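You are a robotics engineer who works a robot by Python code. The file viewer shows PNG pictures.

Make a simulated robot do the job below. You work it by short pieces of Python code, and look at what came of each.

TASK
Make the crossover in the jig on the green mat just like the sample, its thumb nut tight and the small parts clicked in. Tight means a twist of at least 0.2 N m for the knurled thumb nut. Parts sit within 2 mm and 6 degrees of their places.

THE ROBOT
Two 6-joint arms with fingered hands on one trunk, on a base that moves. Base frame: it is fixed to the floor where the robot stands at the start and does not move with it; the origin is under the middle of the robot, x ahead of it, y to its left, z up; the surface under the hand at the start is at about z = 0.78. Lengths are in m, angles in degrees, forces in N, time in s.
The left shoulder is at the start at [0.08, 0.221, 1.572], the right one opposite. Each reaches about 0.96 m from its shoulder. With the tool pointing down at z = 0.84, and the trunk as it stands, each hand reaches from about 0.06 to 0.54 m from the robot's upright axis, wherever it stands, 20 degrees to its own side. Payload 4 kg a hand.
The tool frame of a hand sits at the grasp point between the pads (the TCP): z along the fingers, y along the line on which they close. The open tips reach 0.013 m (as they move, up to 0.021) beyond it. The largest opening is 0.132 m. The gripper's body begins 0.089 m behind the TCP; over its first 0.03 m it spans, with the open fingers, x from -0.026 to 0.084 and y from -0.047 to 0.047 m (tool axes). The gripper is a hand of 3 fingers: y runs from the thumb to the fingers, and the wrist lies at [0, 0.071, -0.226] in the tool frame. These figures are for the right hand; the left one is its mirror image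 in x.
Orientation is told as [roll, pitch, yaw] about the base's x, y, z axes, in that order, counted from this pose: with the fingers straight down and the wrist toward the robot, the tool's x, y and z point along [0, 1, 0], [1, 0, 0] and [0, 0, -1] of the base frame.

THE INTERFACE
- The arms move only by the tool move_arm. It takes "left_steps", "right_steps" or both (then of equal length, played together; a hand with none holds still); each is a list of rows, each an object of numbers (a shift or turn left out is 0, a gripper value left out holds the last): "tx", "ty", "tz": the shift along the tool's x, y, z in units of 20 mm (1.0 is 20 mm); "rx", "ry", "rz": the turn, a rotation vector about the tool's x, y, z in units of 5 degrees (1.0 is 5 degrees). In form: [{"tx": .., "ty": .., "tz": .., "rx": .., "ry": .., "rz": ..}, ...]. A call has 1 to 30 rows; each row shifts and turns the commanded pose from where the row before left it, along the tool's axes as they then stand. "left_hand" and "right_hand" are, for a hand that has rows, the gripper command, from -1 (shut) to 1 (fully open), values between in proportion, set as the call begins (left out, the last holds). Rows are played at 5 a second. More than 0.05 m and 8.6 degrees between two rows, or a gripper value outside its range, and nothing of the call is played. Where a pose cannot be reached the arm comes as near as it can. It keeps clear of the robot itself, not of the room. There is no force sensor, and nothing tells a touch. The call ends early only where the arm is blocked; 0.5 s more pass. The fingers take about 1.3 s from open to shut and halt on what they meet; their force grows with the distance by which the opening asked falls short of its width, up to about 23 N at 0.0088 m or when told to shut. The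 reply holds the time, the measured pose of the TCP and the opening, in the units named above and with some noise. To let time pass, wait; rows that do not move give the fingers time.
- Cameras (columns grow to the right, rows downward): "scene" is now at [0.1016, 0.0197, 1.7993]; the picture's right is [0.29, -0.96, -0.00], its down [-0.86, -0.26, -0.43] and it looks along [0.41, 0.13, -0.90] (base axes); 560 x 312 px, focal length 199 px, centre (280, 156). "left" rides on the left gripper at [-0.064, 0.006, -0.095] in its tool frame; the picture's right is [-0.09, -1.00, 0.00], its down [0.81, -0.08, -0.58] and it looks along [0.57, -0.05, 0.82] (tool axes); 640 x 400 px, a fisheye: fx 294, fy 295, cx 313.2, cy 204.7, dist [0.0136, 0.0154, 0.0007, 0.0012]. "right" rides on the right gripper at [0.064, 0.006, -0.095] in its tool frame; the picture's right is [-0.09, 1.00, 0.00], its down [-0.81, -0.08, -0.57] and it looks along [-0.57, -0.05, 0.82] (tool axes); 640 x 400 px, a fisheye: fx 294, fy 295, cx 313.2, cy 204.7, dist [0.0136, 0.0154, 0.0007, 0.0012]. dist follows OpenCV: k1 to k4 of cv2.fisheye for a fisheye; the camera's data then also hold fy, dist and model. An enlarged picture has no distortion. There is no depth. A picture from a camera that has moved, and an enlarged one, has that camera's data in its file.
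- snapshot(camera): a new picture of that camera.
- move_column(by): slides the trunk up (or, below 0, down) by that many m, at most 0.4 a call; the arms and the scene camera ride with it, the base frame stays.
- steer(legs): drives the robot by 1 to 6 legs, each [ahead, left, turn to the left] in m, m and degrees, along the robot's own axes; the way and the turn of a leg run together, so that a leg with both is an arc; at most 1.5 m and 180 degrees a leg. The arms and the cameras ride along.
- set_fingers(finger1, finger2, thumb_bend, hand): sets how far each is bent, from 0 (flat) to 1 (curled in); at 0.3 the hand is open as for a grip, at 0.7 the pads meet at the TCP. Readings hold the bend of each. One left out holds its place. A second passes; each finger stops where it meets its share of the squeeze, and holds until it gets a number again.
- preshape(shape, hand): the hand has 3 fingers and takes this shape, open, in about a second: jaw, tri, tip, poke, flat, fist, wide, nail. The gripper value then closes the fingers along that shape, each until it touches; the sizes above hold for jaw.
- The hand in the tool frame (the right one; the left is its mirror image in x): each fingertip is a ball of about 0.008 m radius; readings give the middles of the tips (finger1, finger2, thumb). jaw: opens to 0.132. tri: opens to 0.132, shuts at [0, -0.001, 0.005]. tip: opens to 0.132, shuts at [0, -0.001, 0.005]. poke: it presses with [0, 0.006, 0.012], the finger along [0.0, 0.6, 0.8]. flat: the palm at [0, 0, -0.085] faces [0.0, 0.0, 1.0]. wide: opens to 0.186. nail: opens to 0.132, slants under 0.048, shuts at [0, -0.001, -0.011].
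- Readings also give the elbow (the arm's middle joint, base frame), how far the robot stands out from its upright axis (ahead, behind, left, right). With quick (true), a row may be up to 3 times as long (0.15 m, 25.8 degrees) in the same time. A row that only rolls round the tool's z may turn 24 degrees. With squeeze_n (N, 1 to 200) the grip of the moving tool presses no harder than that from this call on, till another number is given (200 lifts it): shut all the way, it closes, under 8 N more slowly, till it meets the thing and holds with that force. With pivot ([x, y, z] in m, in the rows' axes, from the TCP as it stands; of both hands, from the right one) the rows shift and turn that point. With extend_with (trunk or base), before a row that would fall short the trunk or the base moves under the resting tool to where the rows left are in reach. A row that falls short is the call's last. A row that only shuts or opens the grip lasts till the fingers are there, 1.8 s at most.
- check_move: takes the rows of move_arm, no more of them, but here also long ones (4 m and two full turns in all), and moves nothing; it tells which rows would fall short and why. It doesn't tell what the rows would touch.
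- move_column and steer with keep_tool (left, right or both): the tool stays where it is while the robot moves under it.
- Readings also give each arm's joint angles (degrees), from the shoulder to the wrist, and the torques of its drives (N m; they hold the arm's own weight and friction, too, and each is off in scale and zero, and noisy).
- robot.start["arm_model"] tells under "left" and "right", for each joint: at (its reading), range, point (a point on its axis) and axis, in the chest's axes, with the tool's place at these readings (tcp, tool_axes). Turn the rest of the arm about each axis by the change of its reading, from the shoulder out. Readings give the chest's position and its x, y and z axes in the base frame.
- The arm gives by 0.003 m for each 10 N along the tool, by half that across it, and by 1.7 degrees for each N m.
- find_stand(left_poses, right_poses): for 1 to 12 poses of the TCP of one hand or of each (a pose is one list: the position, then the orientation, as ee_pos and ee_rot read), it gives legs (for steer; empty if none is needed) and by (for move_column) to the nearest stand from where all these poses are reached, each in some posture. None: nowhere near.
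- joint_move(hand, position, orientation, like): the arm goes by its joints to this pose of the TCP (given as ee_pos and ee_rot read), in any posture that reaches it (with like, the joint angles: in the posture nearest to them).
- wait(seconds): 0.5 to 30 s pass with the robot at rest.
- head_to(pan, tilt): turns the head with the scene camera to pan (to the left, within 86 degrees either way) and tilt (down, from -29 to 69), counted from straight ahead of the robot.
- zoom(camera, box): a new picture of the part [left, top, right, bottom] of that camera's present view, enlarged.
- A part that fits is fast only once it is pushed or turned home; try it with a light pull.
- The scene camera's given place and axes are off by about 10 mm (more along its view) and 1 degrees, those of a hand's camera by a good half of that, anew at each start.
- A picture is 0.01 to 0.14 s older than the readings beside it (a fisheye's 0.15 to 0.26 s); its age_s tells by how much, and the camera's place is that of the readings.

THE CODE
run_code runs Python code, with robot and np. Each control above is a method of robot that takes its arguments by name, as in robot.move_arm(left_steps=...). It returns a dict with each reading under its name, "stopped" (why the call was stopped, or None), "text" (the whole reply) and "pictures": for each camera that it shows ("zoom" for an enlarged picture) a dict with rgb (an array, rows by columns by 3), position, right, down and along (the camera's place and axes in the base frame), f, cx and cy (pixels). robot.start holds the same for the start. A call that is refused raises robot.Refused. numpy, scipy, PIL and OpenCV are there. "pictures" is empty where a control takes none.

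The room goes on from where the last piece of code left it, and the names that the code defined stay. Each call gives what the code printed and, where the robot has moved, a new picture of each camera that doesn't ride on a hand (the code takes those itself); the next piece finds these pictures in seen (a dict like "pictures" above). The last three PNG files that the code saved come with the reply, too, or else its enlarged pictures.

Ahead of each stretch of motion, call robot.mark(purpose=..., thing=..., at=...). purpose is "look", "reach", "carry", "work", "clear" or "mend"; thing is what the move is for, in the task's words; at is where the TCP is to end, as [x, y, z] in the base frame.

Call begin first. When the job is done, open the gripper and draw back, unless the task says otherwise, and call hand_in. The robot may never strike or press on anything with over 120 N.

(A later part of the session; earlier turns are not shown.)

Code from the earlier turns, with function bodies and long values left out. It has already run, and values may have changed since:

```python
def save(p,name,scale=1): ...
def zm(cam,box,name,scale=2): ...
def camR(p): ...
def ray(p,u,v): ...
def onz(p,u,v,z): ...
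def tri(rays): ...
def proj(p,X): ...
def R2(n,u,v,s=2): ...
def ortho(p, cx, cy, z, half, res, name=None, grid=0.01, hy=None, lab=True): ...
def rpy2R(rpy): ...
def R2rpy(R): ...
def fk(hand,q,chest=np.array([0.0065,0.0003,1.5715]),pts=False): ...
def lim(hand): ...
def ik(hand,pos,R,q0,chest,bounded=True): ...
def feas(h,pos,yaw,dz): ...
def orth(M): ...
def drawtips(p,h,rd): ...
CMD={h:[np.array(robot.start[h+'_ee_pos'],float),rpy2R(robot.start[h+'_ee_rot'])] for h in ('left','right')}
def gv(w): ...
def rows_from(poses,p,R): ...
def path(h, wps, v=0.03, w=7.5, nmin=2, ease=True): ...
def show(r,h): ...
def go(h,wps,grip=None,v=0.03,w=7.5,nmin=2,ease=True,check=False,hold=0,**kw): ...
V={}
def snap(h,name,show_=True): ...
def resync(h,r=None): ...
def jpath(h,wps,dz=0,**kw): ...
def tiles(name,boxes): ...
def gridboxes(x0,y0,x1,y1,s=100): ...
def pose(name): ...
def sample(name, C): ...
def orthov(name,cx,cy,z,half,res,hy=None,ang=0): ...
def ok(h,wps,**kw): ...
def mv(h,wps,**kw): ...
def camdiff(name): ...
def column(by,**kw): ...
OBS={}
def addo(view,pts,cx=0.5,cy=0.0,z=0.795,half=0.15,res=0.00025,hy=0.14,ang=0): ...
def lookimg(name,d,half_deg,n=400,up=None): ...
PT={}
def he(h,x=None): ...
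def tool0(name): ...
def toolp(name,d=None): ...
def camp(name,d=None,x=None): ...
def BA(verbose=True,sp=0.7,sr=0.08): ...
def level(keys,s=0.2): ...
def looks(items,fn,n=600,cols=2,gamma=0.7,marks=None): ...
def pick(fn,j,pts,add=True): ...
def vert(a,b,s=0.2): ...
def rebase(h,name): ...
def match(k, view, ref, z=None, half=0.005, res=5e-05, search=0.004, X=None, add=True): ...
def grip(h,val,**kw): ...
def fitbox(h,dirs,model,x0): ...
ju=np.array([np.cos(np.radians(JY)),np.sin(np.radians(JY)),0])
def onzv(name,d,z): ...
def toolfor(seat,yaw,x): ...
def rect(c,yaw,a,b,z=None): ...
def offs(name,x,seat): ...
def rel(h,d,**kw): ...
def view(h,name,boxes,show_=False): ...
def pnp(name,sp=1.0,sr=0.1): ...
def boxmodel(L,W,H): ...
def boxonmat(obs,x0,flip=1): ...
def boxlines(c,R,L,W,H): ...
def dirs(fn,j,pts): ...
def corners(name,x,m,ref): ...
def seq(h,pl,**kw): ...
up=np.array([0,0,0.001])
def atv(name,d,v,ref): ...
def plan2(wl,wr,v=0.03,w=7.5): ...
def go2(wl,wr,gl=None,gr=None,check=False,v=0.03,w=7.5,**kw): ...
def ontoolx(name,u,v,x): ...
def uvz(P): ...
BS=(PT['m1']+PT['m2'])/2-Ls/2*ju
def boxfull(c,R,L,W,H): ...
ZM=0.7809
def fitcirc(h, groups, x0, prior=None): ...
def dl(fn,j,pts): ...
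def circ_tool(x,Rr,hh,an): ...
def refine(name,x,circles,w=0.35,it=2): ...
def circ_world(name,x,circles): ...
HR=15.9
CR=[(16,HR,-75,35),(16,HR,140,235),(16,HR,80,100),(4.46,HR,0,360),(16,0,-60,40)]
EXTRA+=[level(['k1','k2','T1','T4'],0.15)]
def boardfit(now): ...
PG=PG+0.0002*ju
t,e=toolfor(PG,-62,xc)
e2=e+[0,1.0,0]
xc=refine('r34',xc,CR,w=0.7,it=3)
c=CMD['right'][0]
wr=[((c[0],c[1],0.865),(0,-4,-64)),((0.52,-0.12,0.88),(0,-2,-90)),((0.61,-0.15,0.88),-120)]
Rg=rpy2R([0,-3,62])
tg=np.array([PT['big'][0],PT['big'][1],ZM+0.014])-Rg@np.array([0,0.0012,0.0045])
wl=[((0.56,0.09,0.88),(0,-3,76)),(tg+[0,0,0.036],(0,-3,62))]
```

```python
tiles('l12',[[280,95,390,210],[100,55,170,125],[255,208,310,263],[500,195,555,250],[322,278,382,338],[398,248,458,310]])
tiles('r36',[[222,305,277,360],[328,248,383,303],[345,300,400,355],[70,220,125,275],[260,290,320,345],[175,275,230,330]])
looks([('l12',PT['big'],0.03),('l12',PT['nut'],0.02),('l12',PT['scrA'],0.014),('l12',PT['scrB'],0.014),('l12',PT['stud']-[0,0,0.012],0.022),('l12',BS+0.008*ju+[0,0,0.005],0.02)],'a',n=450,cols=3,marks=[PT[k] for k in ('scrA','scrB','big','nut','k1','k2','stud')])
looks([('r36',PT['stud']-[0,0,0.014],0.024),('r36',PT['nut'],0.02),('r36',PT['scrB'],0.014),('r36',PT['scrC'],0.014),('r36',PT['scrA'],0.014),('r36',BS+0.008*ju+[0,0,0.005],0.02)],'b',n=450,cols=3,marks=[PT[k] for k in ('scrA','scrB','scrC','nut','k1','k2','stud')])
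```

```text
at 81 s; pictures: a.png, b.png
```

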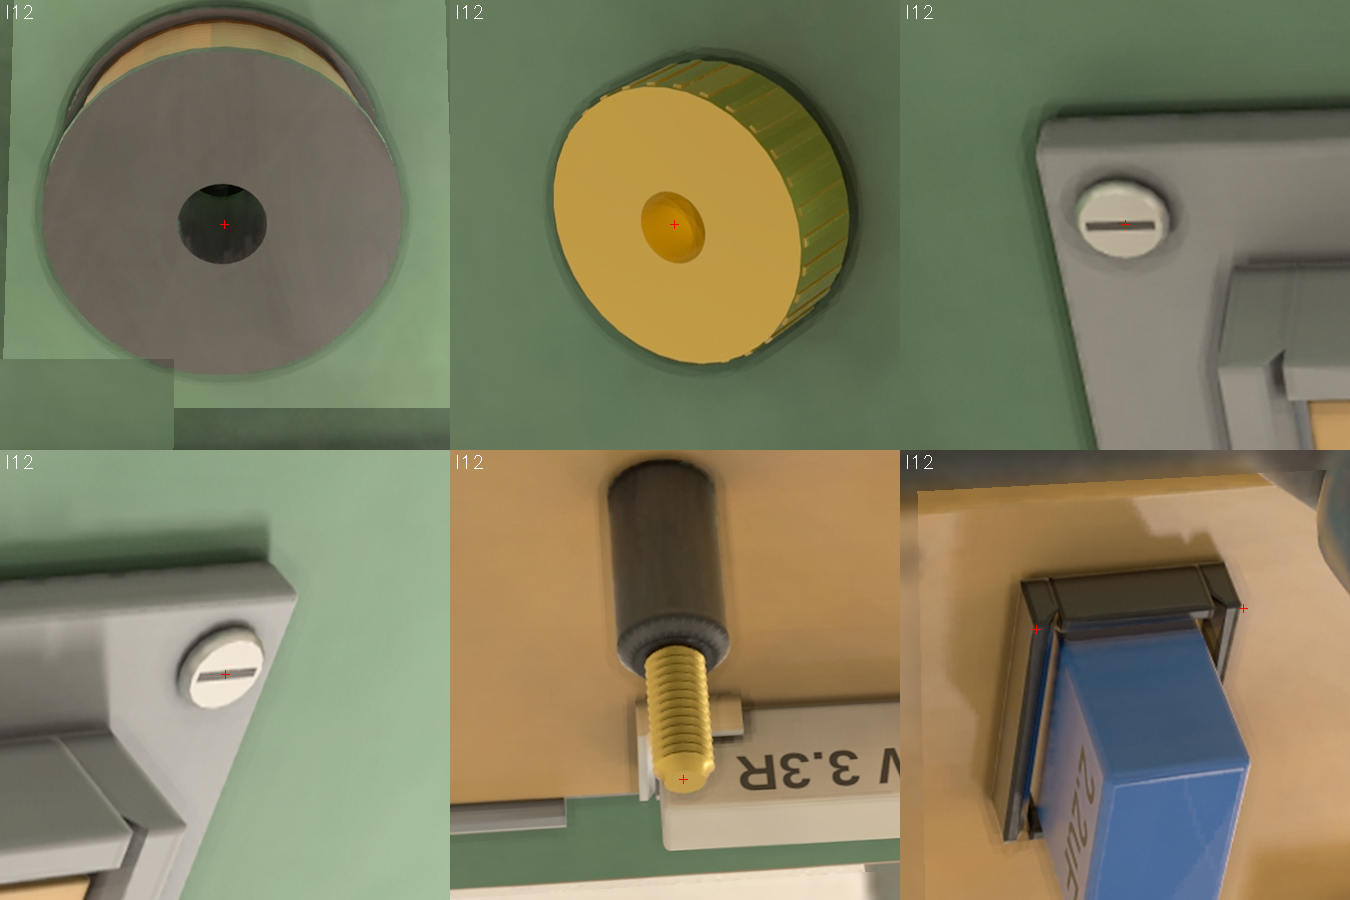

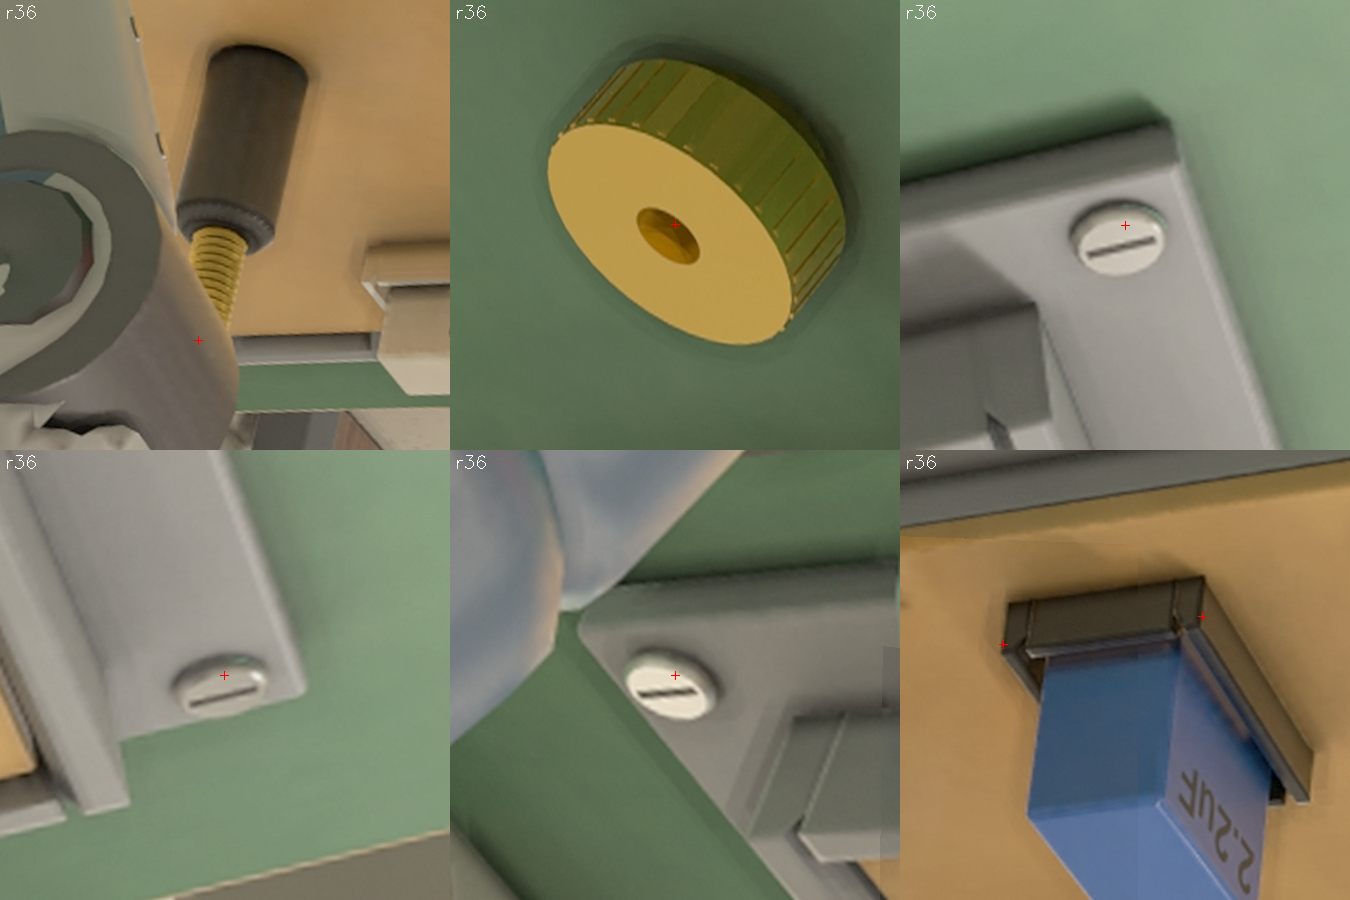

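```python
pick('a',0,dict(big=(222,224))); pick('a',1,dict(nut=(673,227))); pick('a',2,dict(scrA=(1120,226))); pick('a',3,dict(scrB=(226,675))); pick('a',4,dict(stud2=(685,780))); pick('a',5,dict(j1=(1035,626),j2=(1241,606)))
pick('b',1,dict(nut=(668,236))); pick('b',2,dict(scrB=(1120,247))); pick('b',3,dict(scrC=(222,697))); pick('b',4,dict(scrA=(667,694))); pick('b',5,dict(j1=(1003,651),j2=(1203,622)))
EXTRA+=[level(['j1','j2','T1','T4'],0.15)]
BA(False,sp=1.0); ZB=PT['ysb1'][2]; ZT=PT['T1'][2]
ST=onzv('l12',OBS['l12']['stud2'],PT['stud'][2]); print(uvz(ST),uvz(PT['stud']),uvz(PT['j1']),uvz(PT['j2']),uvz(PT['k1']),uvz(PT['k2']))
rebase('left','l12')
tg=np.array([PT['big'][0],PT['big'][1],ZM+0.014])-Rg@np.array([0,0.0012,0.0045])
r=mv('left',[(tg,(0,-3,62))],v=0.014,hold=1)
view('left','l13',[[255,115,410,275],[55,75,130,150],[255,260,310,315],[520,240,580,300]])
looks([('l13',PT['big'],0.04),('l13',PT['nut'],0.02),('l13',PT['scrA'],0.014)],'a',n=450,cols=3,marks=[PT[k] for k in ('scrA','scrB','big','nut')])
```

```text
HE right [ 3.37 -1.99 -0.97 -0.09 -0.58 -0.16] [0.34 0.34 0.5  0.07 0.07 0.07]
HE left [ 1.49 10.48 -2.65  0.04  0.4   0.07] [0.39 0.39 0.52 0.09 0.09 0.07]
[426.82 181.15  33.77] [426.83 181.57  33.77] [457.79 141.42   4.89] [457.62 122.64   4.86] [457.63 141.64   4.99] [457.55 122.75   4.94]
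rebase by mm [ 1.2 -0.3 -0.1] rpy [-0.08 -3.16 62.27]
left t 82.2 stop None pos [0.5712, 0.022, 0.8011] rot [0.1, -3.1, 62.2] open 0.06 err mm [ 1.7 -0.1  1.8] chest 1.4011
   q [-15.9, 25.2, 0.0, 63.1, 36.1, -95.7, 79.4] tau [0.92, 16.42, 0.39, 5.41, 0.71, 0.06, -0.19] tips [[-0.0115, 0.0371, 0.0051], [0.0114, 0.038, 0.0047], [-0.0007, -0.039, 0.0042]]
at 82 s; pictures: scene, a.png
```

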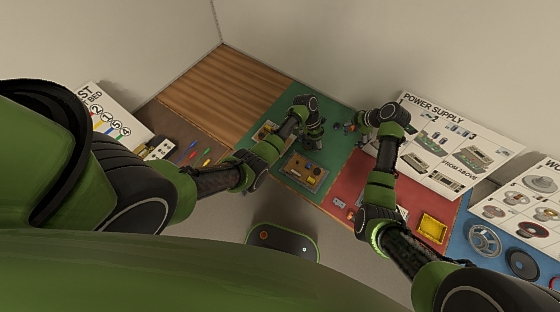

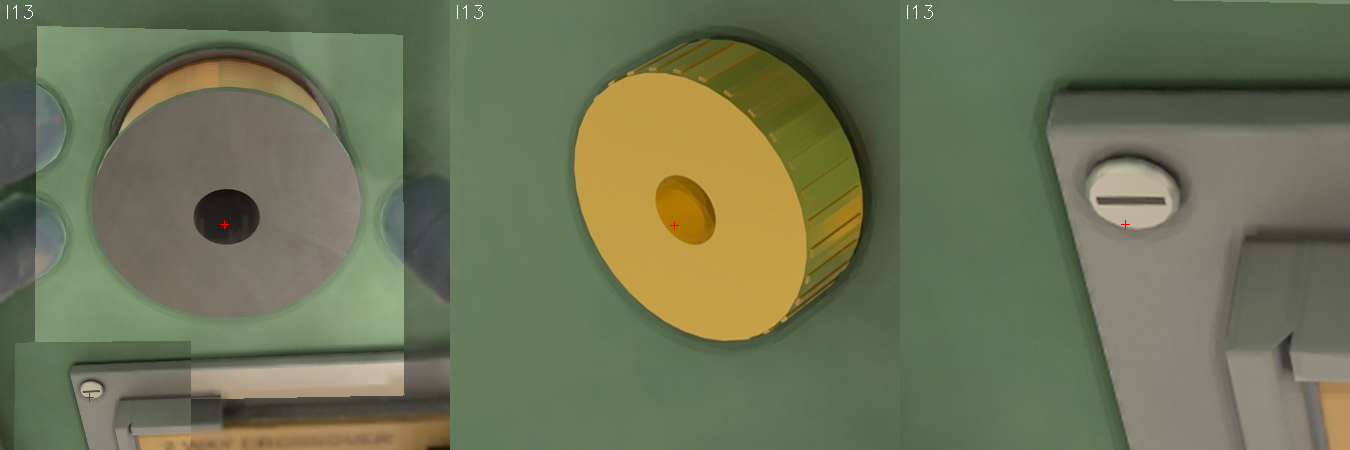

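```python
pick('a',0,dict(big=(226,217))); pick('a',1,dict(nut=(686,209))); pick('a',2,dict(scrA=(1131,201)))
pnp('l13'); t,R=toolp('l13'); cc=R.T@(PT['big']-t)*1000; print(cc)
if abs(cc[0])<2.5 and -5<cc[2]<0:
    r=grip('left',-1.0)
    view('left','l14',[[255,115,410,275]])
    looks([('l14',PT['big'],0.034)],'a',n=1000,cols=1,marks=[PT['big']])
```

```text
l13 pnp [ 0.36  0.08  2.31  0.02 -0.06  0.03] rms 0.29 tcp [0.5694 0.0227 0.8015] vs cmd mm [-0.11  0.57  2.15]
[-0.3704  1.061  -1.3734]
left t 83.9 stop None pos [0.5701, 0.0218, 0.7993] rot [0.0, -3.2, 62.3] open 0.0405 err mm [ 0.6 -0.3 -0. ] chest 1.4011
   q [-16.0, 25.3, 0.0, 63.0, 36.1, -95.5, 79.4] tau [1.07, 17.67, -0.02, 6.51, 0.53, 0.1, -0.22] tips [[-0.0127, 0.0279, 0.0049], [0.0126, 0.0287, 0.0053], [0.0, -0.0273, 0.0027]]
at 84 s; pictures: scene, a.png
```

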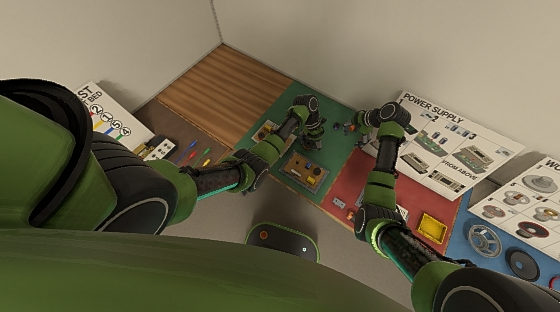

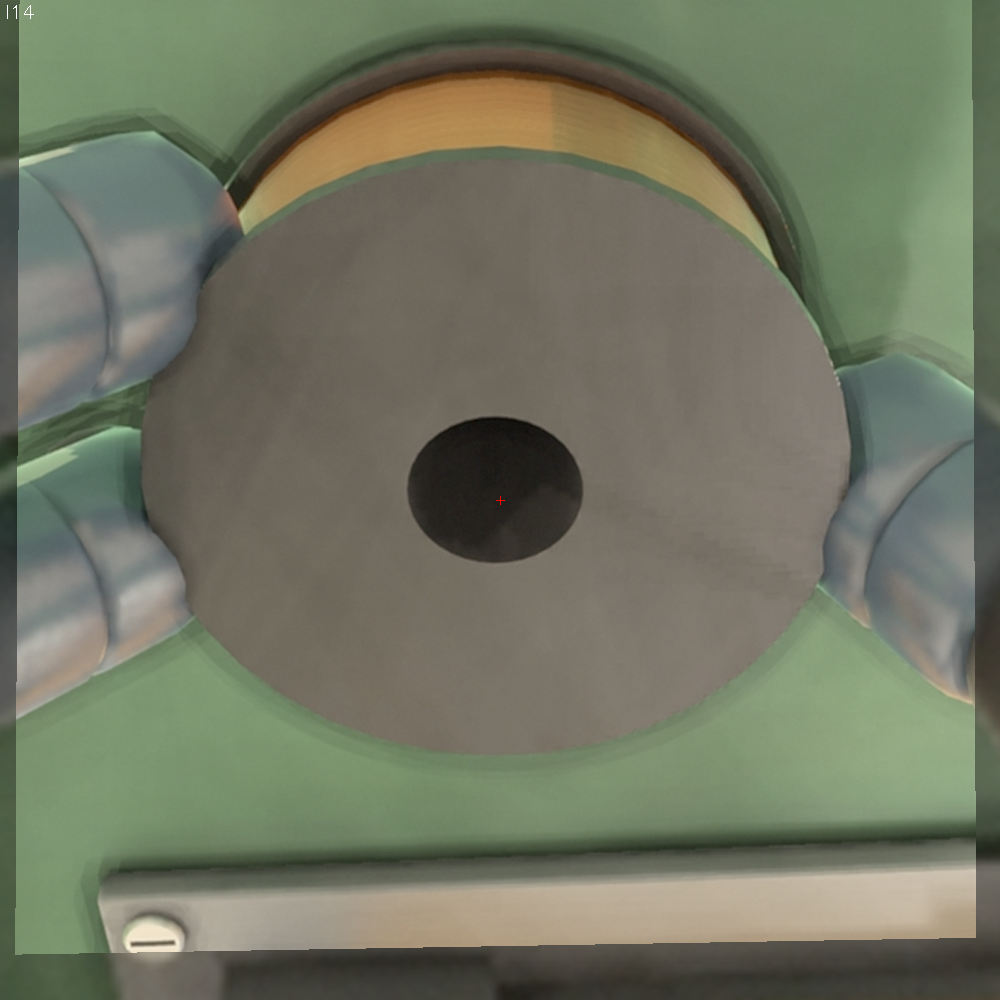

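```python
HG=21.9
xg=fitcirc('left',[(23.95,HG,dl('a',0,[(500,159),(400,167),(300,207),(650,185),(750,250),(820,338),(850,445),(142,450),(250,670),(350,727),(500,755),(650,727),(750,667)])),
 (5.95,HG,dl('a',0,[(408,490),(583,490),(495,417),(495,563),(433,439),(557,439),(557,541),(433,541)])),
 (23.95,0,dl('a',0,[(490,40),(350,76),(650,82),(750,170)]))],[0,2,19,3,0])
CG=[(23.95,HG,145,255),(23.95,HG,-55,48),(23.95,HG,83,97),(5.95,HG,0,360),(23.95,0,145,230)]
xg=refine('l14',xg,CG,w=0.4)
PS=ST.copy(); PS[2]=ZB
t,e=toolfor(PS,54,xg); print(t,e)
rebase('left','l13'); CMD['left'][0][2]-=0.002; c=CMD['left'][0]
wps=[((c[0],c[1],0.858),(0,-3,61)),((0.50,0.04,0.861),(0,-3.5,57)),(t+[0,0,0.042],e)]
jpath('left',wps,v=0.024)
robot.mark(purpose='carry',thing='big coil',at=list(t))
r=mv('left',wps,v=0.024,hold=1)
view('left','l15',[[255,115,410,275]],True); view('right','r37',[[215,305,290,385]],False); V['r37']['cal']=V['r36']['cal']
xg=refine('l15',xg,CG,w=0.6,it=3)
looks([('r37',PS+[0,0,0.03],0.04)],'d',n=900,cols=1,marks=circ_world('l15',xg,[(23.95,HG,0,360),(5.95,HG,0,360),(23.95,0,0,360)])+[ST])
```

```text
circ [ 0.24  0.7  18.74  4.09  0.48] med 0.045 25
circ [ 0.15  0.84 18.65  3.78  0.33] med 0.027 225
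circ [ 0.11  0.83 18.6   3.84  0.28] med 0.026 224
[0.46   0.046  0.8119] [-0.2811 -3.8388 54.0094]
rebase by mm [-0.1  0.6  2.2] rpy [ 0.01 -3.16 62.2 ]
[0.569 0.023 0.811] [ 0. -3. 62.] [-16.  26.  65.  36. -98.  80.] 0.0 margin 17
[0.569 0.023 0.834] [ 0. -3. 61.] [ -16.   25.   69.   37. -101.   82.] 0.0 margin 14
[0.559 0.025 0.853] [ 0. -3. 60.] [ -16.   24.   75.   37. -105.   84.] 0.0 margin 10
[0.538 0.031 0.859] [ 0. -3. 59.] [ -16.   20.   81.   38. -108.   85.] 0.0 margin 7
[0.516 0.036 0.86 ] [-0. -3. 58.] [ -16.   17.   86.   38. -110.   85.] 0.0 margin 5
[0.493 0.041 0.859] [-0. -4. 56.] [ -17.   13.   91.   38. -111.   85.] 0.0 margin 4
[0.471 0.044 0.856] [-0. -4. 55.] [ -17.   10.   95.   38. -112.   84.] 0.0 margin 3
[0.46  0.046 0.854] [-0. -4. 54.] [ -17.    8.   96.   38. -113.   84.] 0.0 margin 2
left t 85.9 stop None pos [0.4622, 0.0455, 0.8548] rot [-0.4, -3.6, 54.0] open 0.0405 err mm [ 2.2 -0.5  0.9] chest 1.4019
   q [-17.4, 8.0, 0.0, 96.7, 37.5, -112.4, 83.5] tau [-0.3, 12.27, 0.2, 6.59, 0.72, -0.08, -0.23] tips [[-0.0127, 0.0279, 0.0049], [0.0126, 0.0287, 0.0053], [0.0, -0.0273, 0.0027]]
circ [ 0.11  0.85 18.84  3.7   0.32] med 0.042 224
circ [ 0.09  0.88 18.81  3.64  0.32] med 0.044 226
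circ [ 0.08  0.88 18.81  3.64  0.32] med 0.043 226
at 86 s; pictures: scene, l15.png, d.png
```

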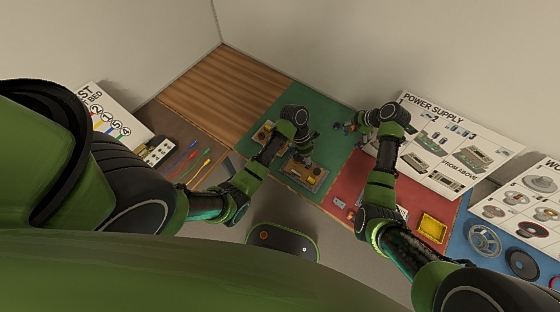

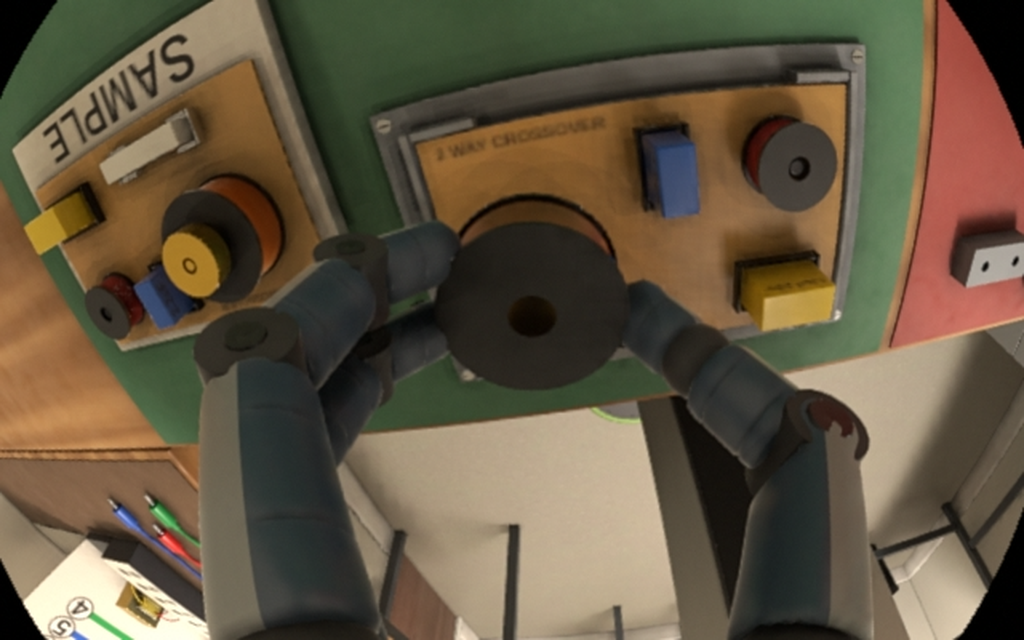

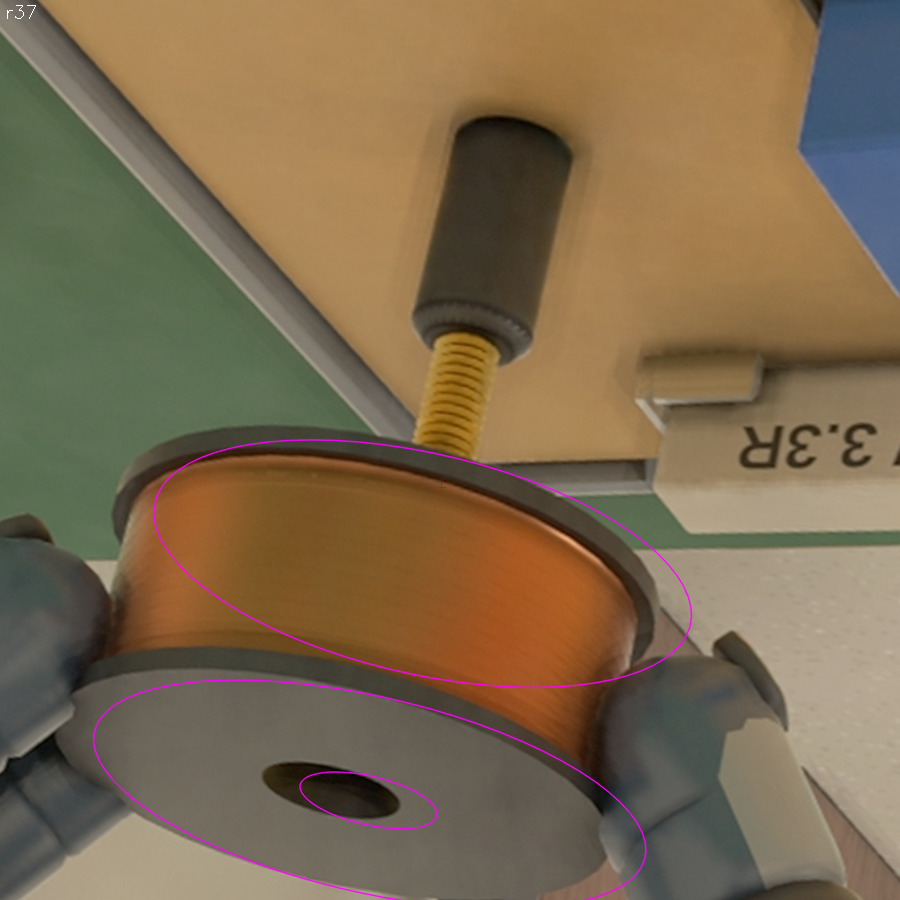

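```python
tiles('l15',[[212,52,267,107],[508,10,563,65],[90,138,148,196],[388,62,448,122],[470,75,530,135],[265,210,320,265]])
tiles('r37',[[328,248,383,303],[345,300,400,355],[175,275,230,330],[260,290,320,345]])
looks([('l15',PT['scrA'],0.014),('l15',PT['scrB'],0.014),('l15',PT['snut'],0.016),('l15',BS+0.008*ju+[0,0,0.005],0.02),('r37',PT['scrB'],0.014),('r37',PT['scrC'],0.014),('r37',PT['scrA'],0.014),('r37',BS+0.008*ju+[0,0,0.005],0.02)],'a',n=350,cols=4,marks=[PT[k] for k in ('scrA','scrB','scrC','snut','j1','j2')])
```

```text
at 86 s; pictures: a.png
```

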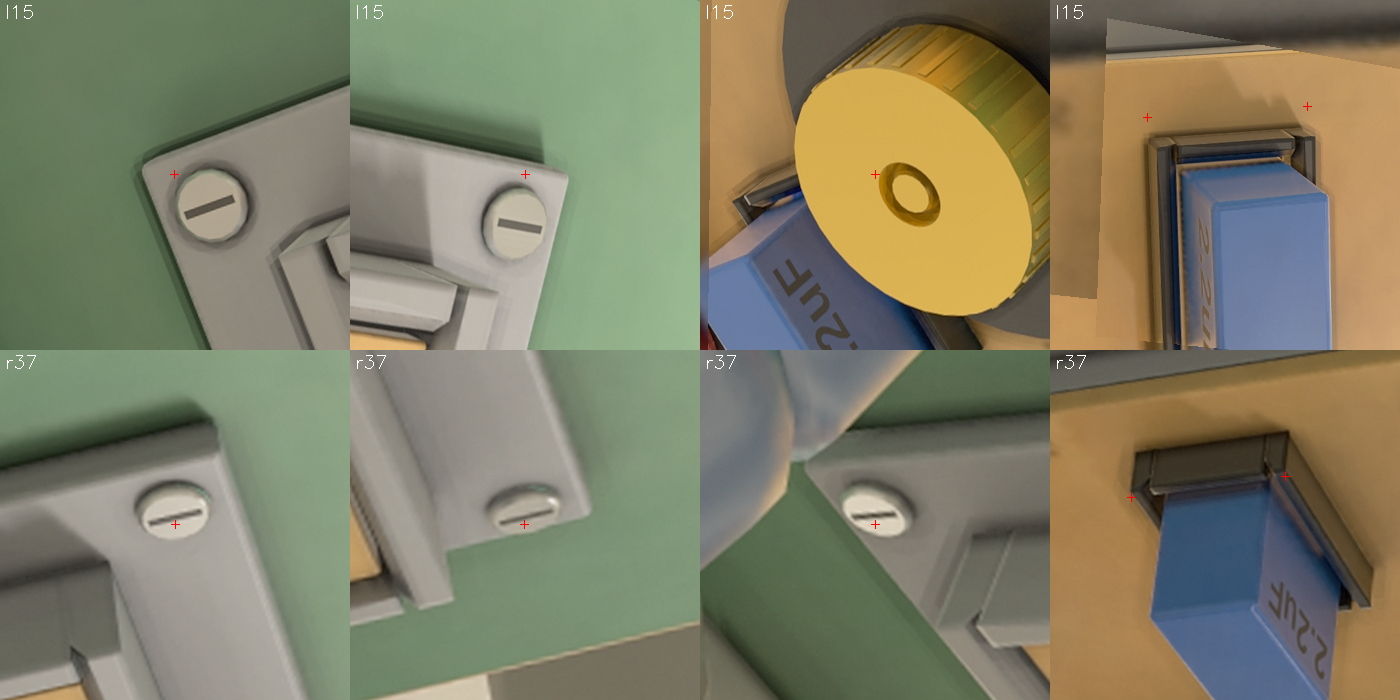

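```python
pick('a',0,dict(scrA=(210,208))); pick('a',1,dict(scrB=(520,226))); pick('a',2,dict(snut=(909,194))); pick('a',3,dict(j1=(1157,147),j2=(1314,136)))
pick('a',4,dict(scrB=(175,517))); pick('a',5,dict(scrC=(525,517))); pick('a',6,dict(scrA=(873,517))); pick('a',7,dict(j1=(1132,491),j2=(1286,470)))
pnp('l15'); pnp('r37'); d,e_=offs('l15',xg,PS)
looks([('r37',PS+[0,0,0.03],0.04)],'d',n=900,cols=1,marks=circ_world('l15',xg,[(23.95,HG,0,360),(5.95,HG,0,360),(23.95,0,0,360)])+[ST,np.array([PS,ST])])
```

```text
l15 pnp [ 5.02  0.15  1.03  0.06 -0.05  0.16] rms 0.45 tcp [0.4642 0.0455 0.8556] vs cmd mm [ 4.19 -0.43  1.66]
r37 pnp [ 0.23 -0.83 -0.12 -0.    0.    0.01] rms 0.15 tcp [ 0.6101 -0.1505  0.8779] vs cmd mm [ 0.07 -0.51 -2.07]
offset u,v,z mm [ 4.21  0.8  43.46] rpy [-0.13 -0.03 54.04]
at 86 s; pictures: d.png
```

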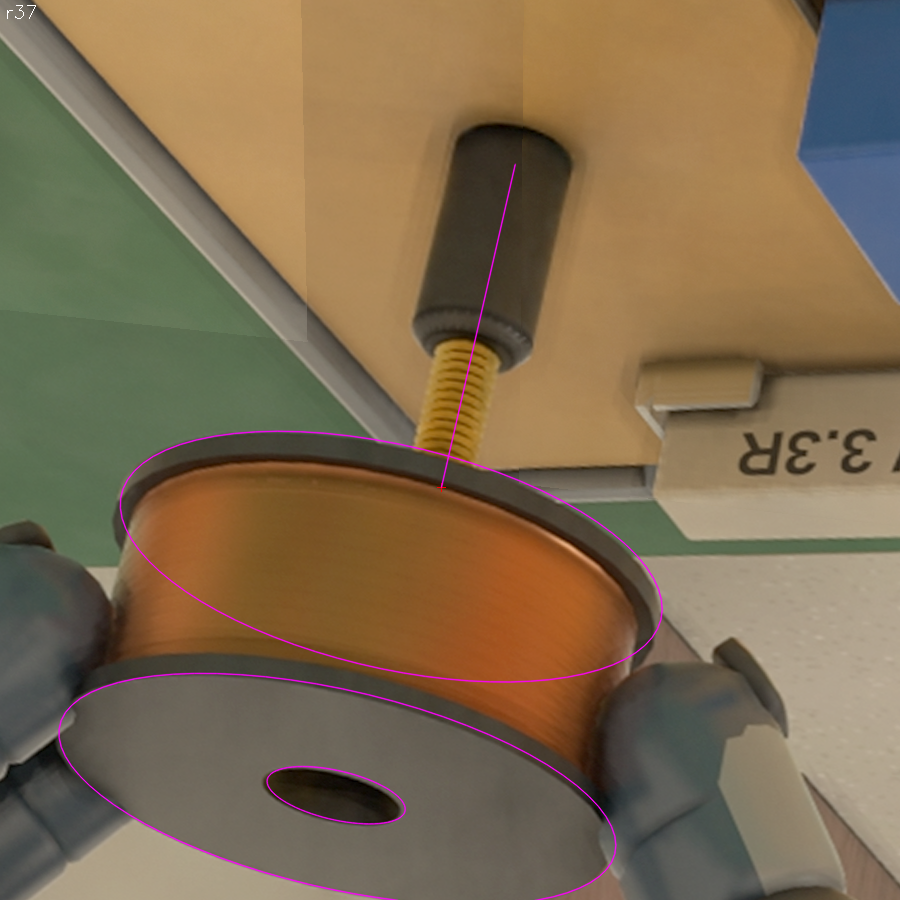

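```python
rebase('left','l15'); t,e=toolfor(PS,54,xg)
r=seq('left',[(t+0.0018*ju+42*up,e)]+[(t+z*up,e) for z in (39,35,30,26,26)])
view('left','l16',[[255,115,410,275],[205,60,265,120],[520,15,580,75],[395,70,460,135]]); view('right','r38',[[215,300,290,380]],False); V['r38']['cal']=V['r37']['cal']
xg=refine('l16',xg,CG,w=0.5,it=2)
looks([('l16',PT['scrA'],0.014),('l16',PT['scrB'],0.014),('l16',BS+0.008*ju+[0,0,0.005],0.02),('r38',PS+[0,0,0.022],0.035)],'a',n=500,cols=2,marks=[PT[k] for k in ('scrA','scrB','j1','j2')]+[np.array([PS,ST])])
```

```text
rebase by mm [ 4.2 -0.4  1.7] rpy [-0.45 -3.67 54.05]
left t 87.3 stop None pos [0.4573, 0.0468, 0.8386] rot [-0.2, -3.6, 53.9] open 0.0405 err mm [-2.7  0.8  0.5] chest 1.4019
   q [-17.5, 7.0, 0.0, 94.9, 36.9, -110.3, 81.9] tau [0.0, 11.08, 0.04, 5.88, 0.72, -0.09, -0.13] tips [[-0.0127, 0.0279, 0.0049], [0.0126, 0.0287, 0.0053], [0.0, -0.0273, 0.0027]]
circ [ 0.31  0.78 19.11  3.77  0.4 ] med 0.058 225
circ [ 0.69  0.63 19.45  3.99  0.79] med 0.071 225
at 87 s; pictures: scene, a.png
```

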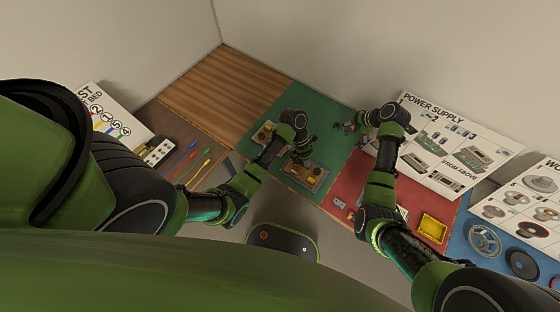

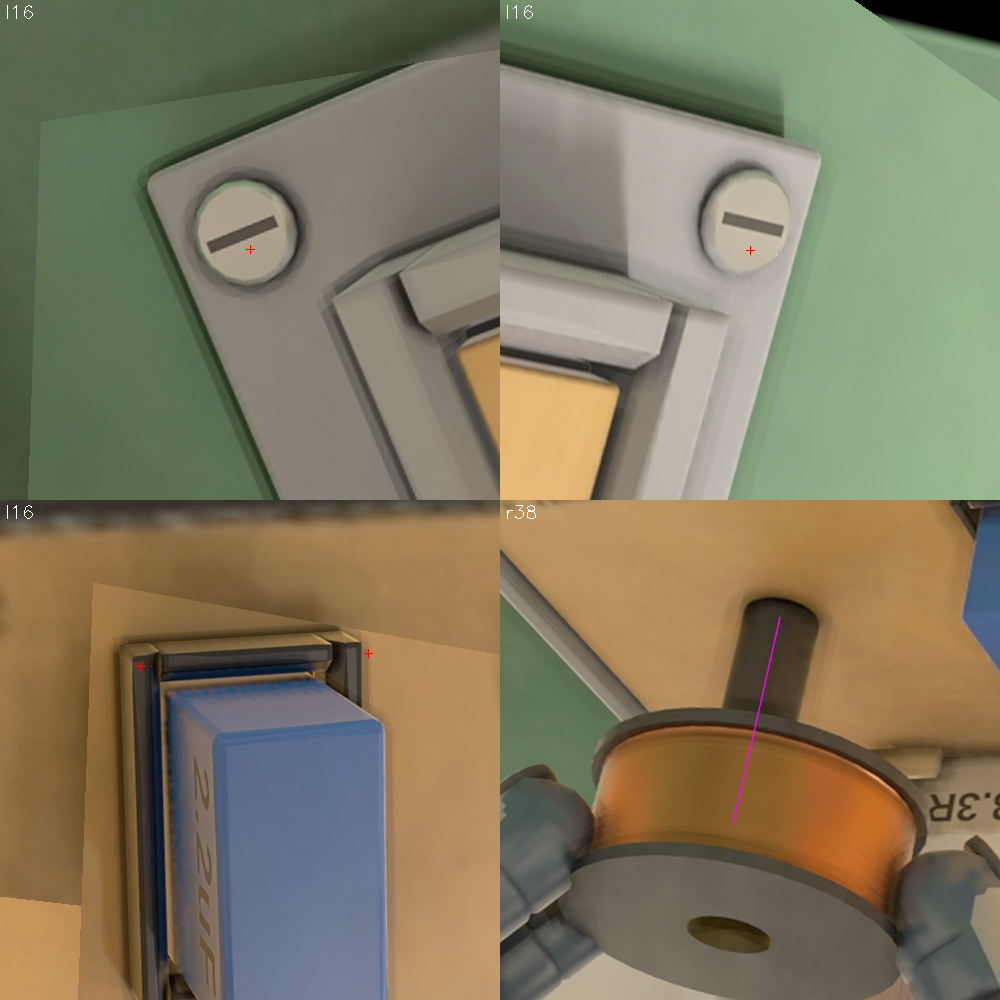

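```python
pick('a',0,dict(scrA=(242,235))); pick('a',1,dict(scrB=(753,224))); pick('a',2,dict(j1=(133,657),j2=(361,642)))
pnp('l16'); xg=np.array([0.09,0.88,18.8,3.64,0.32,0]); d,e_=offs('l16',xg,PS)
looks([('r38',PS+[0,0,0.03],0.035),('l16',toolp('l16')[0],0.035)],'d',n=700,cols=2,marks=circ_world('l16',xg,[(23.95,HG,0,360),(5.95,HG,0,360),(23.95,0,0,360)])+[ST,np.array([PS,ST])])
```

```text
l16 pnp [ 1.55  0.23  1.26  0.1  -0.01 -0.07] rms 0.87 tcp [0.4564 0.046  0.8383] vs cmd mm [-3.62  0.03  0.19]
offset u,v,z mm [-3.51 -1.03 26.19] rpy [ 0.11  0.03 53.92]
at 87 s; pictures: d.png
```

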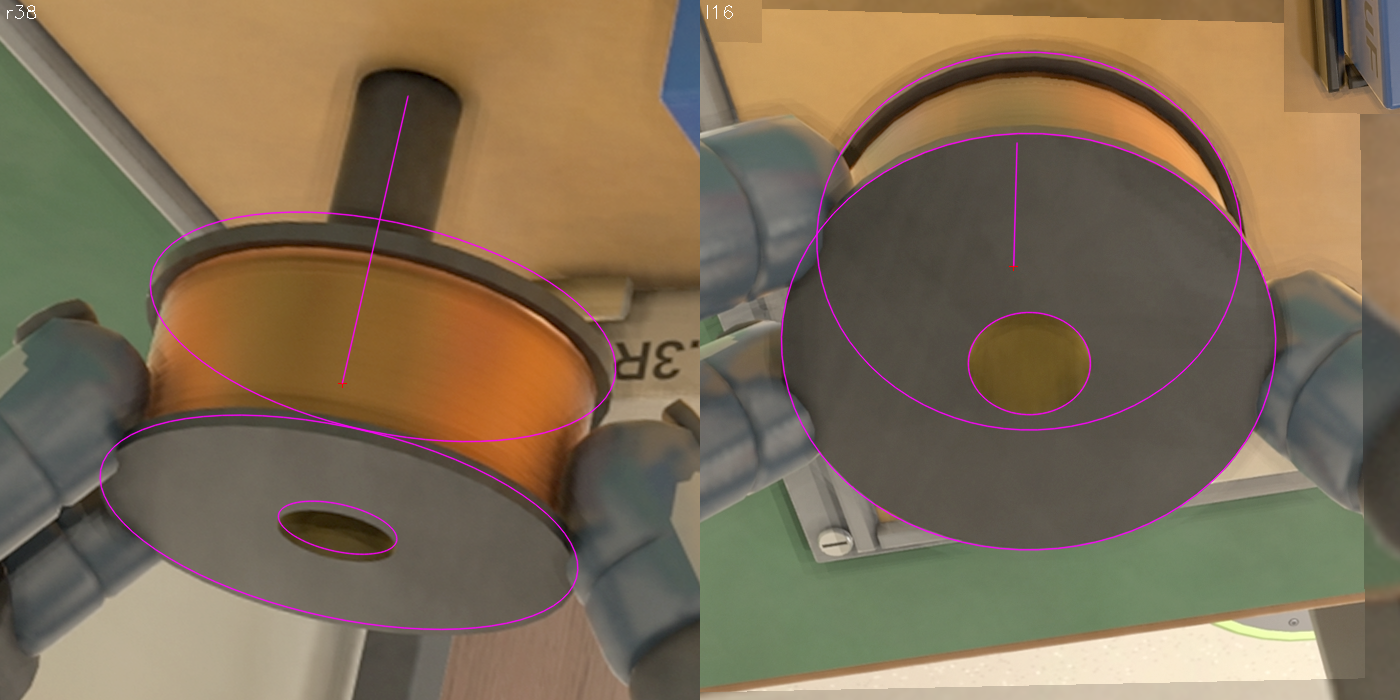

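```python
rebase('left','l16'); PS2=PS-0.0003*ju; t,e=toolfor(PS2,54,xg); c=CMD['left'][0].copy()
r=seq('left',[((c+t+26*up)/2,e)]+[(t+z*up,e) for z in (25,23,20,16,12,12)])
view('left','l17',[[255,115,410,275],[200,70,260,130],[530,20,590,85],[400,75,465,140]]); view('right','r39',[[215,300,290,380]],False); V['r39']['cal']=V['r37']['cal']
looks([('l17',toolp('l17')[0],0.035),('r39',PS+[0,0,0.018],0.035)],'a',n=650,cols=2,marks=[np.array([PS,ST])])
```

```text
rebase by mm [-3.6  0.   0.2] rpy [-0.21 -3.61 53.92]
left t 88.9 stop None pos [0.4602, 0.0455, 0.8232] rot [-0.2, -3.6, 53.9] open 0.0405 err mm [ 0.5 -0.6 -0.9] chest 1.4019
   q [-17.4, 7.3, 0.0, 92.1, 36.4, -108.4, 80.3] tau [-0.32, 12.76, 0.22, 6.19, 0.66, 0.06, -0.2] tips [[-0.0127, 0.0279, 0.0049], [0.0126, 0.0287, 0.0053], [0.0, -0.0273, 0.0027]]
at 89 s; pictures: scene, a.png
```

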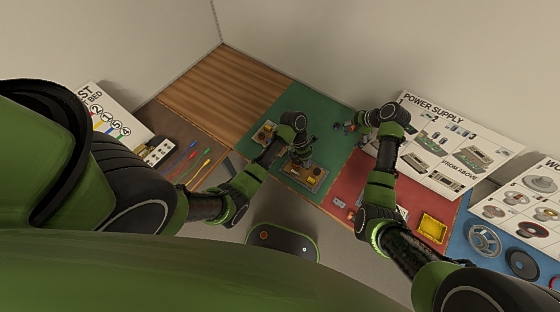

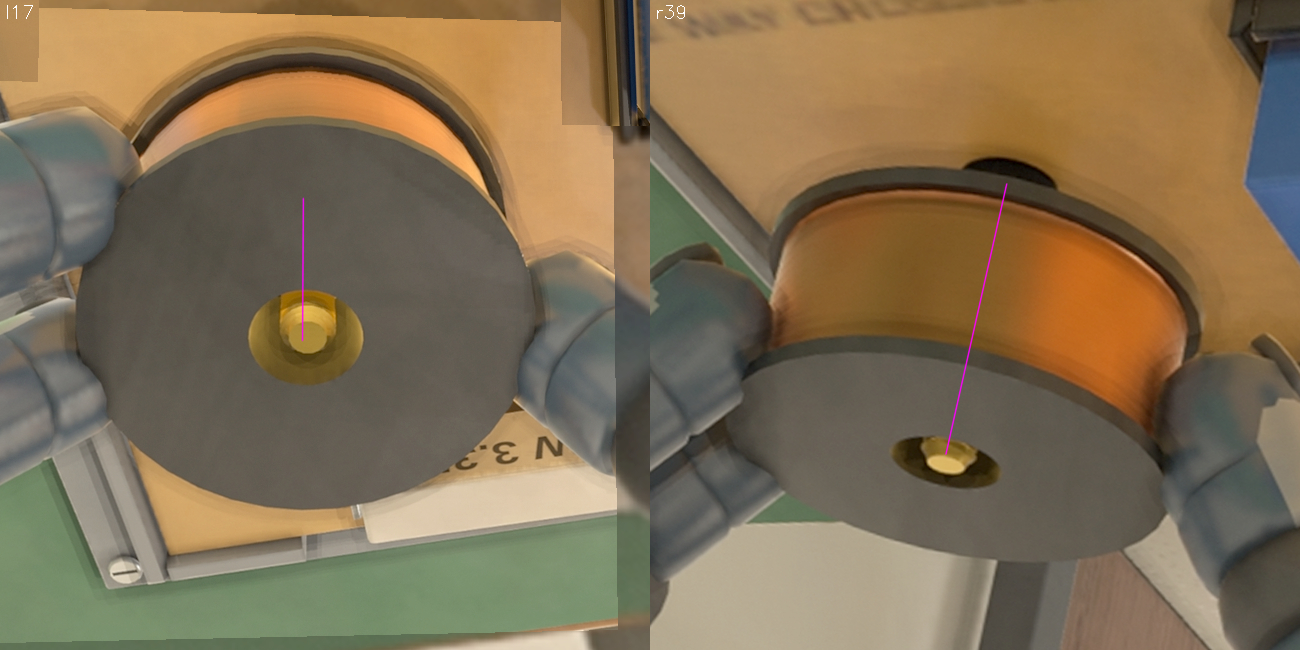

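```python
r=seq('left',[(t+z*up,e) for z in (8,4,1,-1.5,-3.5,-3.5,-3.5)])
view('left','l18',[[255,115,410,275]]); view('right','r40',[[215,295,290,375]],False); V['r40']['cal']=V['r37']['cal']
looks([('l18',toolp('l18')[0],0.035),('r40',PS+[0,0,0.018],0.035)],'a',n=650,cols=2,marks=[np.array([PS,ST]),PS+[0,0,HG/1000]])
```

```text
left t 90.4 stop None pos [0.4599, 0.0459, 0.8112] rot [-0.4, -3.6, 54.0] open 0.0407 err mm [ 0.2 -0.2  2.6] chest 1.4017
   q [-17.4, 7.4, 0.0, 90.1, 36.0, -106.7, 78.9] tau [0.24, 10.01, 0.12, 3.74, 0.28, 0.11, -0.22] tips [[-0.0127, 0.0279, 0.0049], [0.0116, 0.0266, 0.0042], [0.0003, -0.0276, 0.0033]]
at 90 s; pictures: scene, a.png
```

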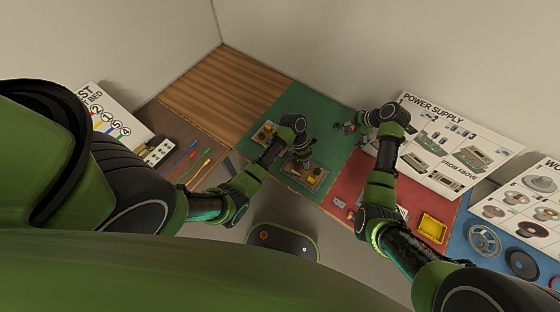

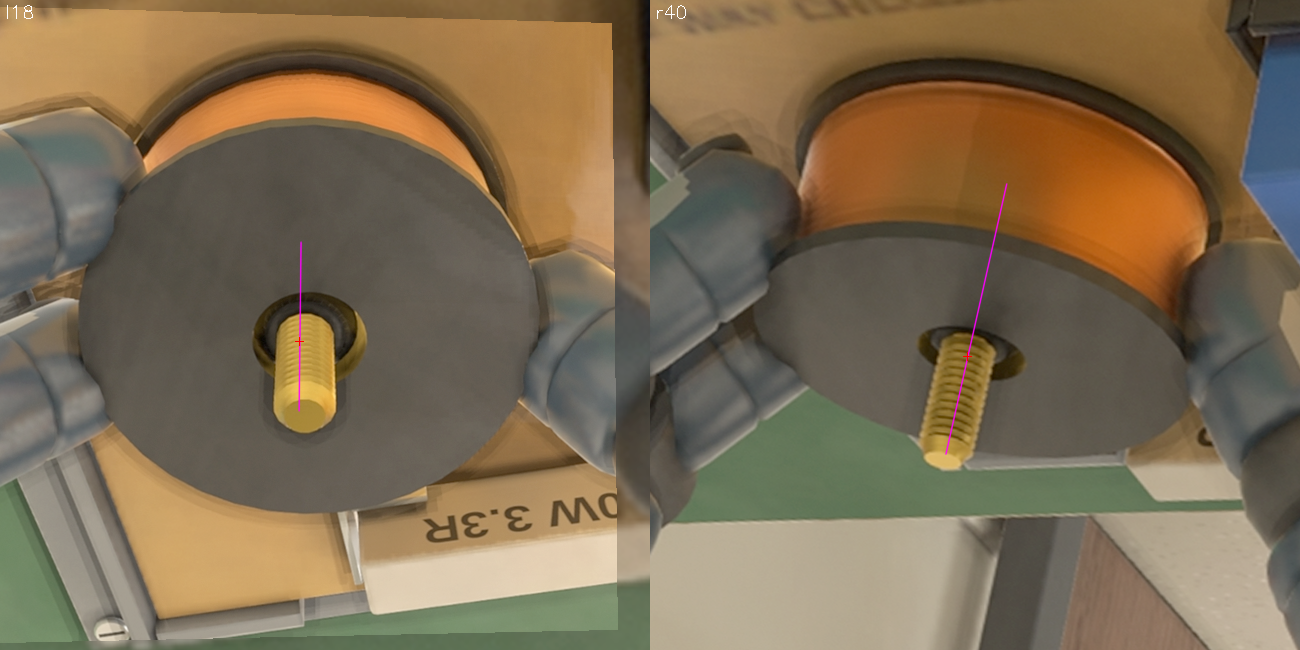

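```python
robot.mark(purpose='clear',thing='big coil',at=[0.46,0.046,0.86])
r=seq('left',[(t-1*up,e)],left_hand=gv(0.056))
for chz in (1.555,1.54,1.525,1.51):
  for z in (0.83,0.845):
    ch=np.array([0.0065,0.0003,chz-0.005]); lo,hi=lim('left'); q=np.array([-20,25,50,20,-55,150.]); out=[]
    for yaw in range(150,-211,-20):
        q,er=ik('left',np.array([PS[0],PS[1],z]),rpy2R([0,0,yaw]),q,ch,bounded=False)
        m=np.minimum(q-lo,hi-q); out.append('%d:%d(j%d)'%(yaw,m.min(),m.argmin()) if er<0.5 else '%d:X'%yaw)
    print(chz,z,' '.join(out))
```

```text
left t 91.2 stop None pos [0.4598, 0.046, 0.8094] rot [-0.2, -3.5, 53.9] open 0.0482 err mm [ 0.1 -0.1 -1.7] chest 1.4014
   q [-17.4, 7.3, 0.0, 90.0, 36.0, -106.6, 78.8] tau [0.14, 11.4, 0.12, 6.09, 0.57, 0.06, -0.21] tips [[-0.0122, 0.0309, 0.0044], [0.0115, 0.0311, 0.0053], [0.0005, -0.0319, 0.0029]]
1.555 0.83 150:2(j5) 130:37(j5) 110:59(j4) 90:46(j4) 70:34(j4) 50:23(j4) 30:16(j4) 10:11(j4) -10:8(j4) -30:8(j4) -50:9(j4) -70:13(j4) -90:20(j4) -110:29(j4) -130:40(j4) -150:53(j4) -170:49(j5) -190:19(j5) -210:-18(j5)
1.555 0.845 150:2(j5) 130:35(j5) 110:57(j4) 90:44(j4) 70:31(j4) 50:21(j4) 30:13(j4) 10:7(j4) -10:4(j4) -30:4(j4) -50:6(j4) -70:10(j4) -90:17(j4) -110:26(j4) -130:38(j4) -150:51(j4) -170:47(j5) -190:18(j5) -210:-18(j5)
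1.54 0.83 150:2(j5) 130:35(j5) 110:57(j4) 90:44(j4) 70:31(j4) 50:21(j4) 30:13(j4) 10:7(j4) -10:4(j4) -30:4(j4) -50:6(j4) -70:10(j4) -90:17(j4) -110:26(j4) -130:38(j4) -150:51(j4) -170:47(j5) -190:18(j5) -210:-18(j5)
1.54 0.845 150:1(j5) 130:33(j5) 110:54(j4) 90:41(j4) 70:29(j4) 50:18(j4) 30:10(j4) 10:4(j4) -10:1(j4) -30:0(j4) -50:2(j4) -70:7(j4) -90:14(j4) -110:24(j4) -130:36(j4) -150:48(j4) -170:45(j5) -190:17(j5) -210:-17(j5)
1.525 0.83 150:1(j5) 130:33(j5) 110:54(j4) 90:41(j4) 70:29(j4) 50:18(j4) 30:10(j4) 10:4(j4) -10:1(j4) -30:0(j4) -50:2(j4) -70:7(j4) -90:14(j4) -110:24(j4) -130:36(j4) -150:48(j4) -170:45(j5) -190:17(j5) -210:-17(j5)
1.525 0.845 150:1(j5) 130:32(j5) 110:52(j4) 90:39(j4) 70:27(j4) 50:16(j4) 30:7(j4) 10:1(j4) -10:-1(j4) -30:-2(j4) -50:0(j4) -70:4(j4) -90:12(j4) -110:22(j4) -130:34(j4) -150:46(j4) -170:44(j5) -190:16(j5) -210:-17(j5)
1.51 0.83 150:1(j5) 130:32(j5) 110:52(j4) 90:39(j4) 70:27(j4) 50:16(j4) 30:7(j4) 10:1(j4) -10:-1(j4) -30:-2(j4) -50:0(j4) -70:4(j4) -90:12(j4) -110:22(j4) -130:34(j4) -150:46(j4) -170:44(j5) -190:16(j5) -210:-17(j5)
1.51 0.845 150:0(j5) 130:30(j5) 110:50(j4) 90:37(j4) 70:25(j4) 50:14(j4) 30:5(j4) 10:-1(j4) -10:-4(j4) -30:-5(j4) -50:-3(j4) -70:2(j4) -90:9(j4) -110:20(j4) -130:31(j4) -150:44(j4) -170:42(j5) -190:15(j5) -210:-16(j5)
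at 91 s; pictures: scene
```

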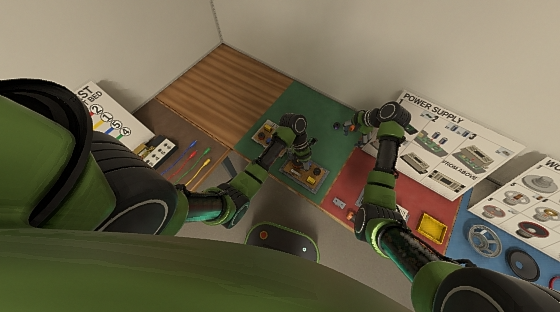

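```python
c=CMD['left'][0].copy(); NY=105
Rg=rpy2R([0,-3.5,NY]); tg=np.array([PT['nut'][0],PT['nut'][1],ZM+0.009])-Rg@np.array([0,0.0010,0.0042])
wps=[((c[0],c[1],0.862),(0,-4,57)),((0.56,0.07,0.865),(0,-3.5,80)),(tg+[0,0,0.030],(0,-3.5,NY))]
jpath('left',wps)
robot.mark(purpose='reach',thing='thumb nut',at=list(tg))
r=seq('left',[(c+1*up,e),(c+3*up,e)])
r=mv('left',wps,hold=2)
view('left','l19',[[285,110,385,215]],True);
```

```text
[0.46  0.046 0.825] [-0. -4. 55.] [ -17.    8.   92.   37. -109.   82.] 0.0 margin 6
[0.465 0.047 0.85 ] [-0. -4. 58.] [ -17.    9.   96.   37. -111.   86.] 0.0 margin 4
[0.489 0.053 0.861] [-0. -4. 64.] [ -15.   11.   94.   38. -109.   90.] 0.0 margin 6
[0.515 0.059 0.864] [ 0. -4. 70.] [ -14.   14.   91.   38. -106.   94.] 0.0 margin 9
[0.541 0.066 0.862] [ 0. -4. 76.] [ -12.   17.   86.   37. -102.   96.] 0.0 margin 13
[0.567 0.075 0.858] [ 0. -4. 82.] [-10.  19.  82.  37. -98.  99.] 0.0 margin 17
[0.591 0.084 0.85 ] [ 0. -4. 89.] [ -9.  22.  77.  36. -93. 102.] 0.0 margin 22
[0.614 0.094 0.84 ] [ 0. -3. 95.] [ -8.  24.  71.  36. -87. 104.] 0.0 margin 28
[0.637 0.105 0.829] [  0.  -3. 102.] [ -6.  27.  65.  35. -81. 106.] 0.0 margin 34
[0.648 0.11  0.824] [ -0.  -4. 105.] [ -6.  29.  62.  35. -78. 107.] 0.0 margin 37
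left t 92.1 stop None pos [0.4589, 0.0465, 0.8128] rot [-0.2, -3.5, 53.9] open 0.0557 err mm [-0.8  0.4 -1.3] chest 1.4015
   q [-17.4, 7.3, 0.0, 90.5, 36.1, -107.0, 79.3] tau [-0.09, 11.57, 0.18, 6.18, 0.74, -0.14, -0.09] tips [[-0.012, 0.0348, 0.0051], [0.0115, 0.0353, 0.0054], [0.0, -0.0369, 0.0039]]
left t 94.6 stop None pos [0.6486, 0.1096, 0.8218] rot [0.2, -3.5, 104.9] open 0.0557 err mm [ 0.6 -0.2 -2.2] chest 1.4015
   q [-5.8, 28.5, 0.0, 61.5, 34.7, -77.9, 106.9] tau [0.24, 17.64, 0.2, 6.48, 0.6, 0.31, -0.25] tips [[-0.012, 0.0348, 0.0051], [0.0115, 0.0353, 0.0054], [0.0, -0.0369, 0.0039]]
at 95 s; pictures: scene, l19.png
```

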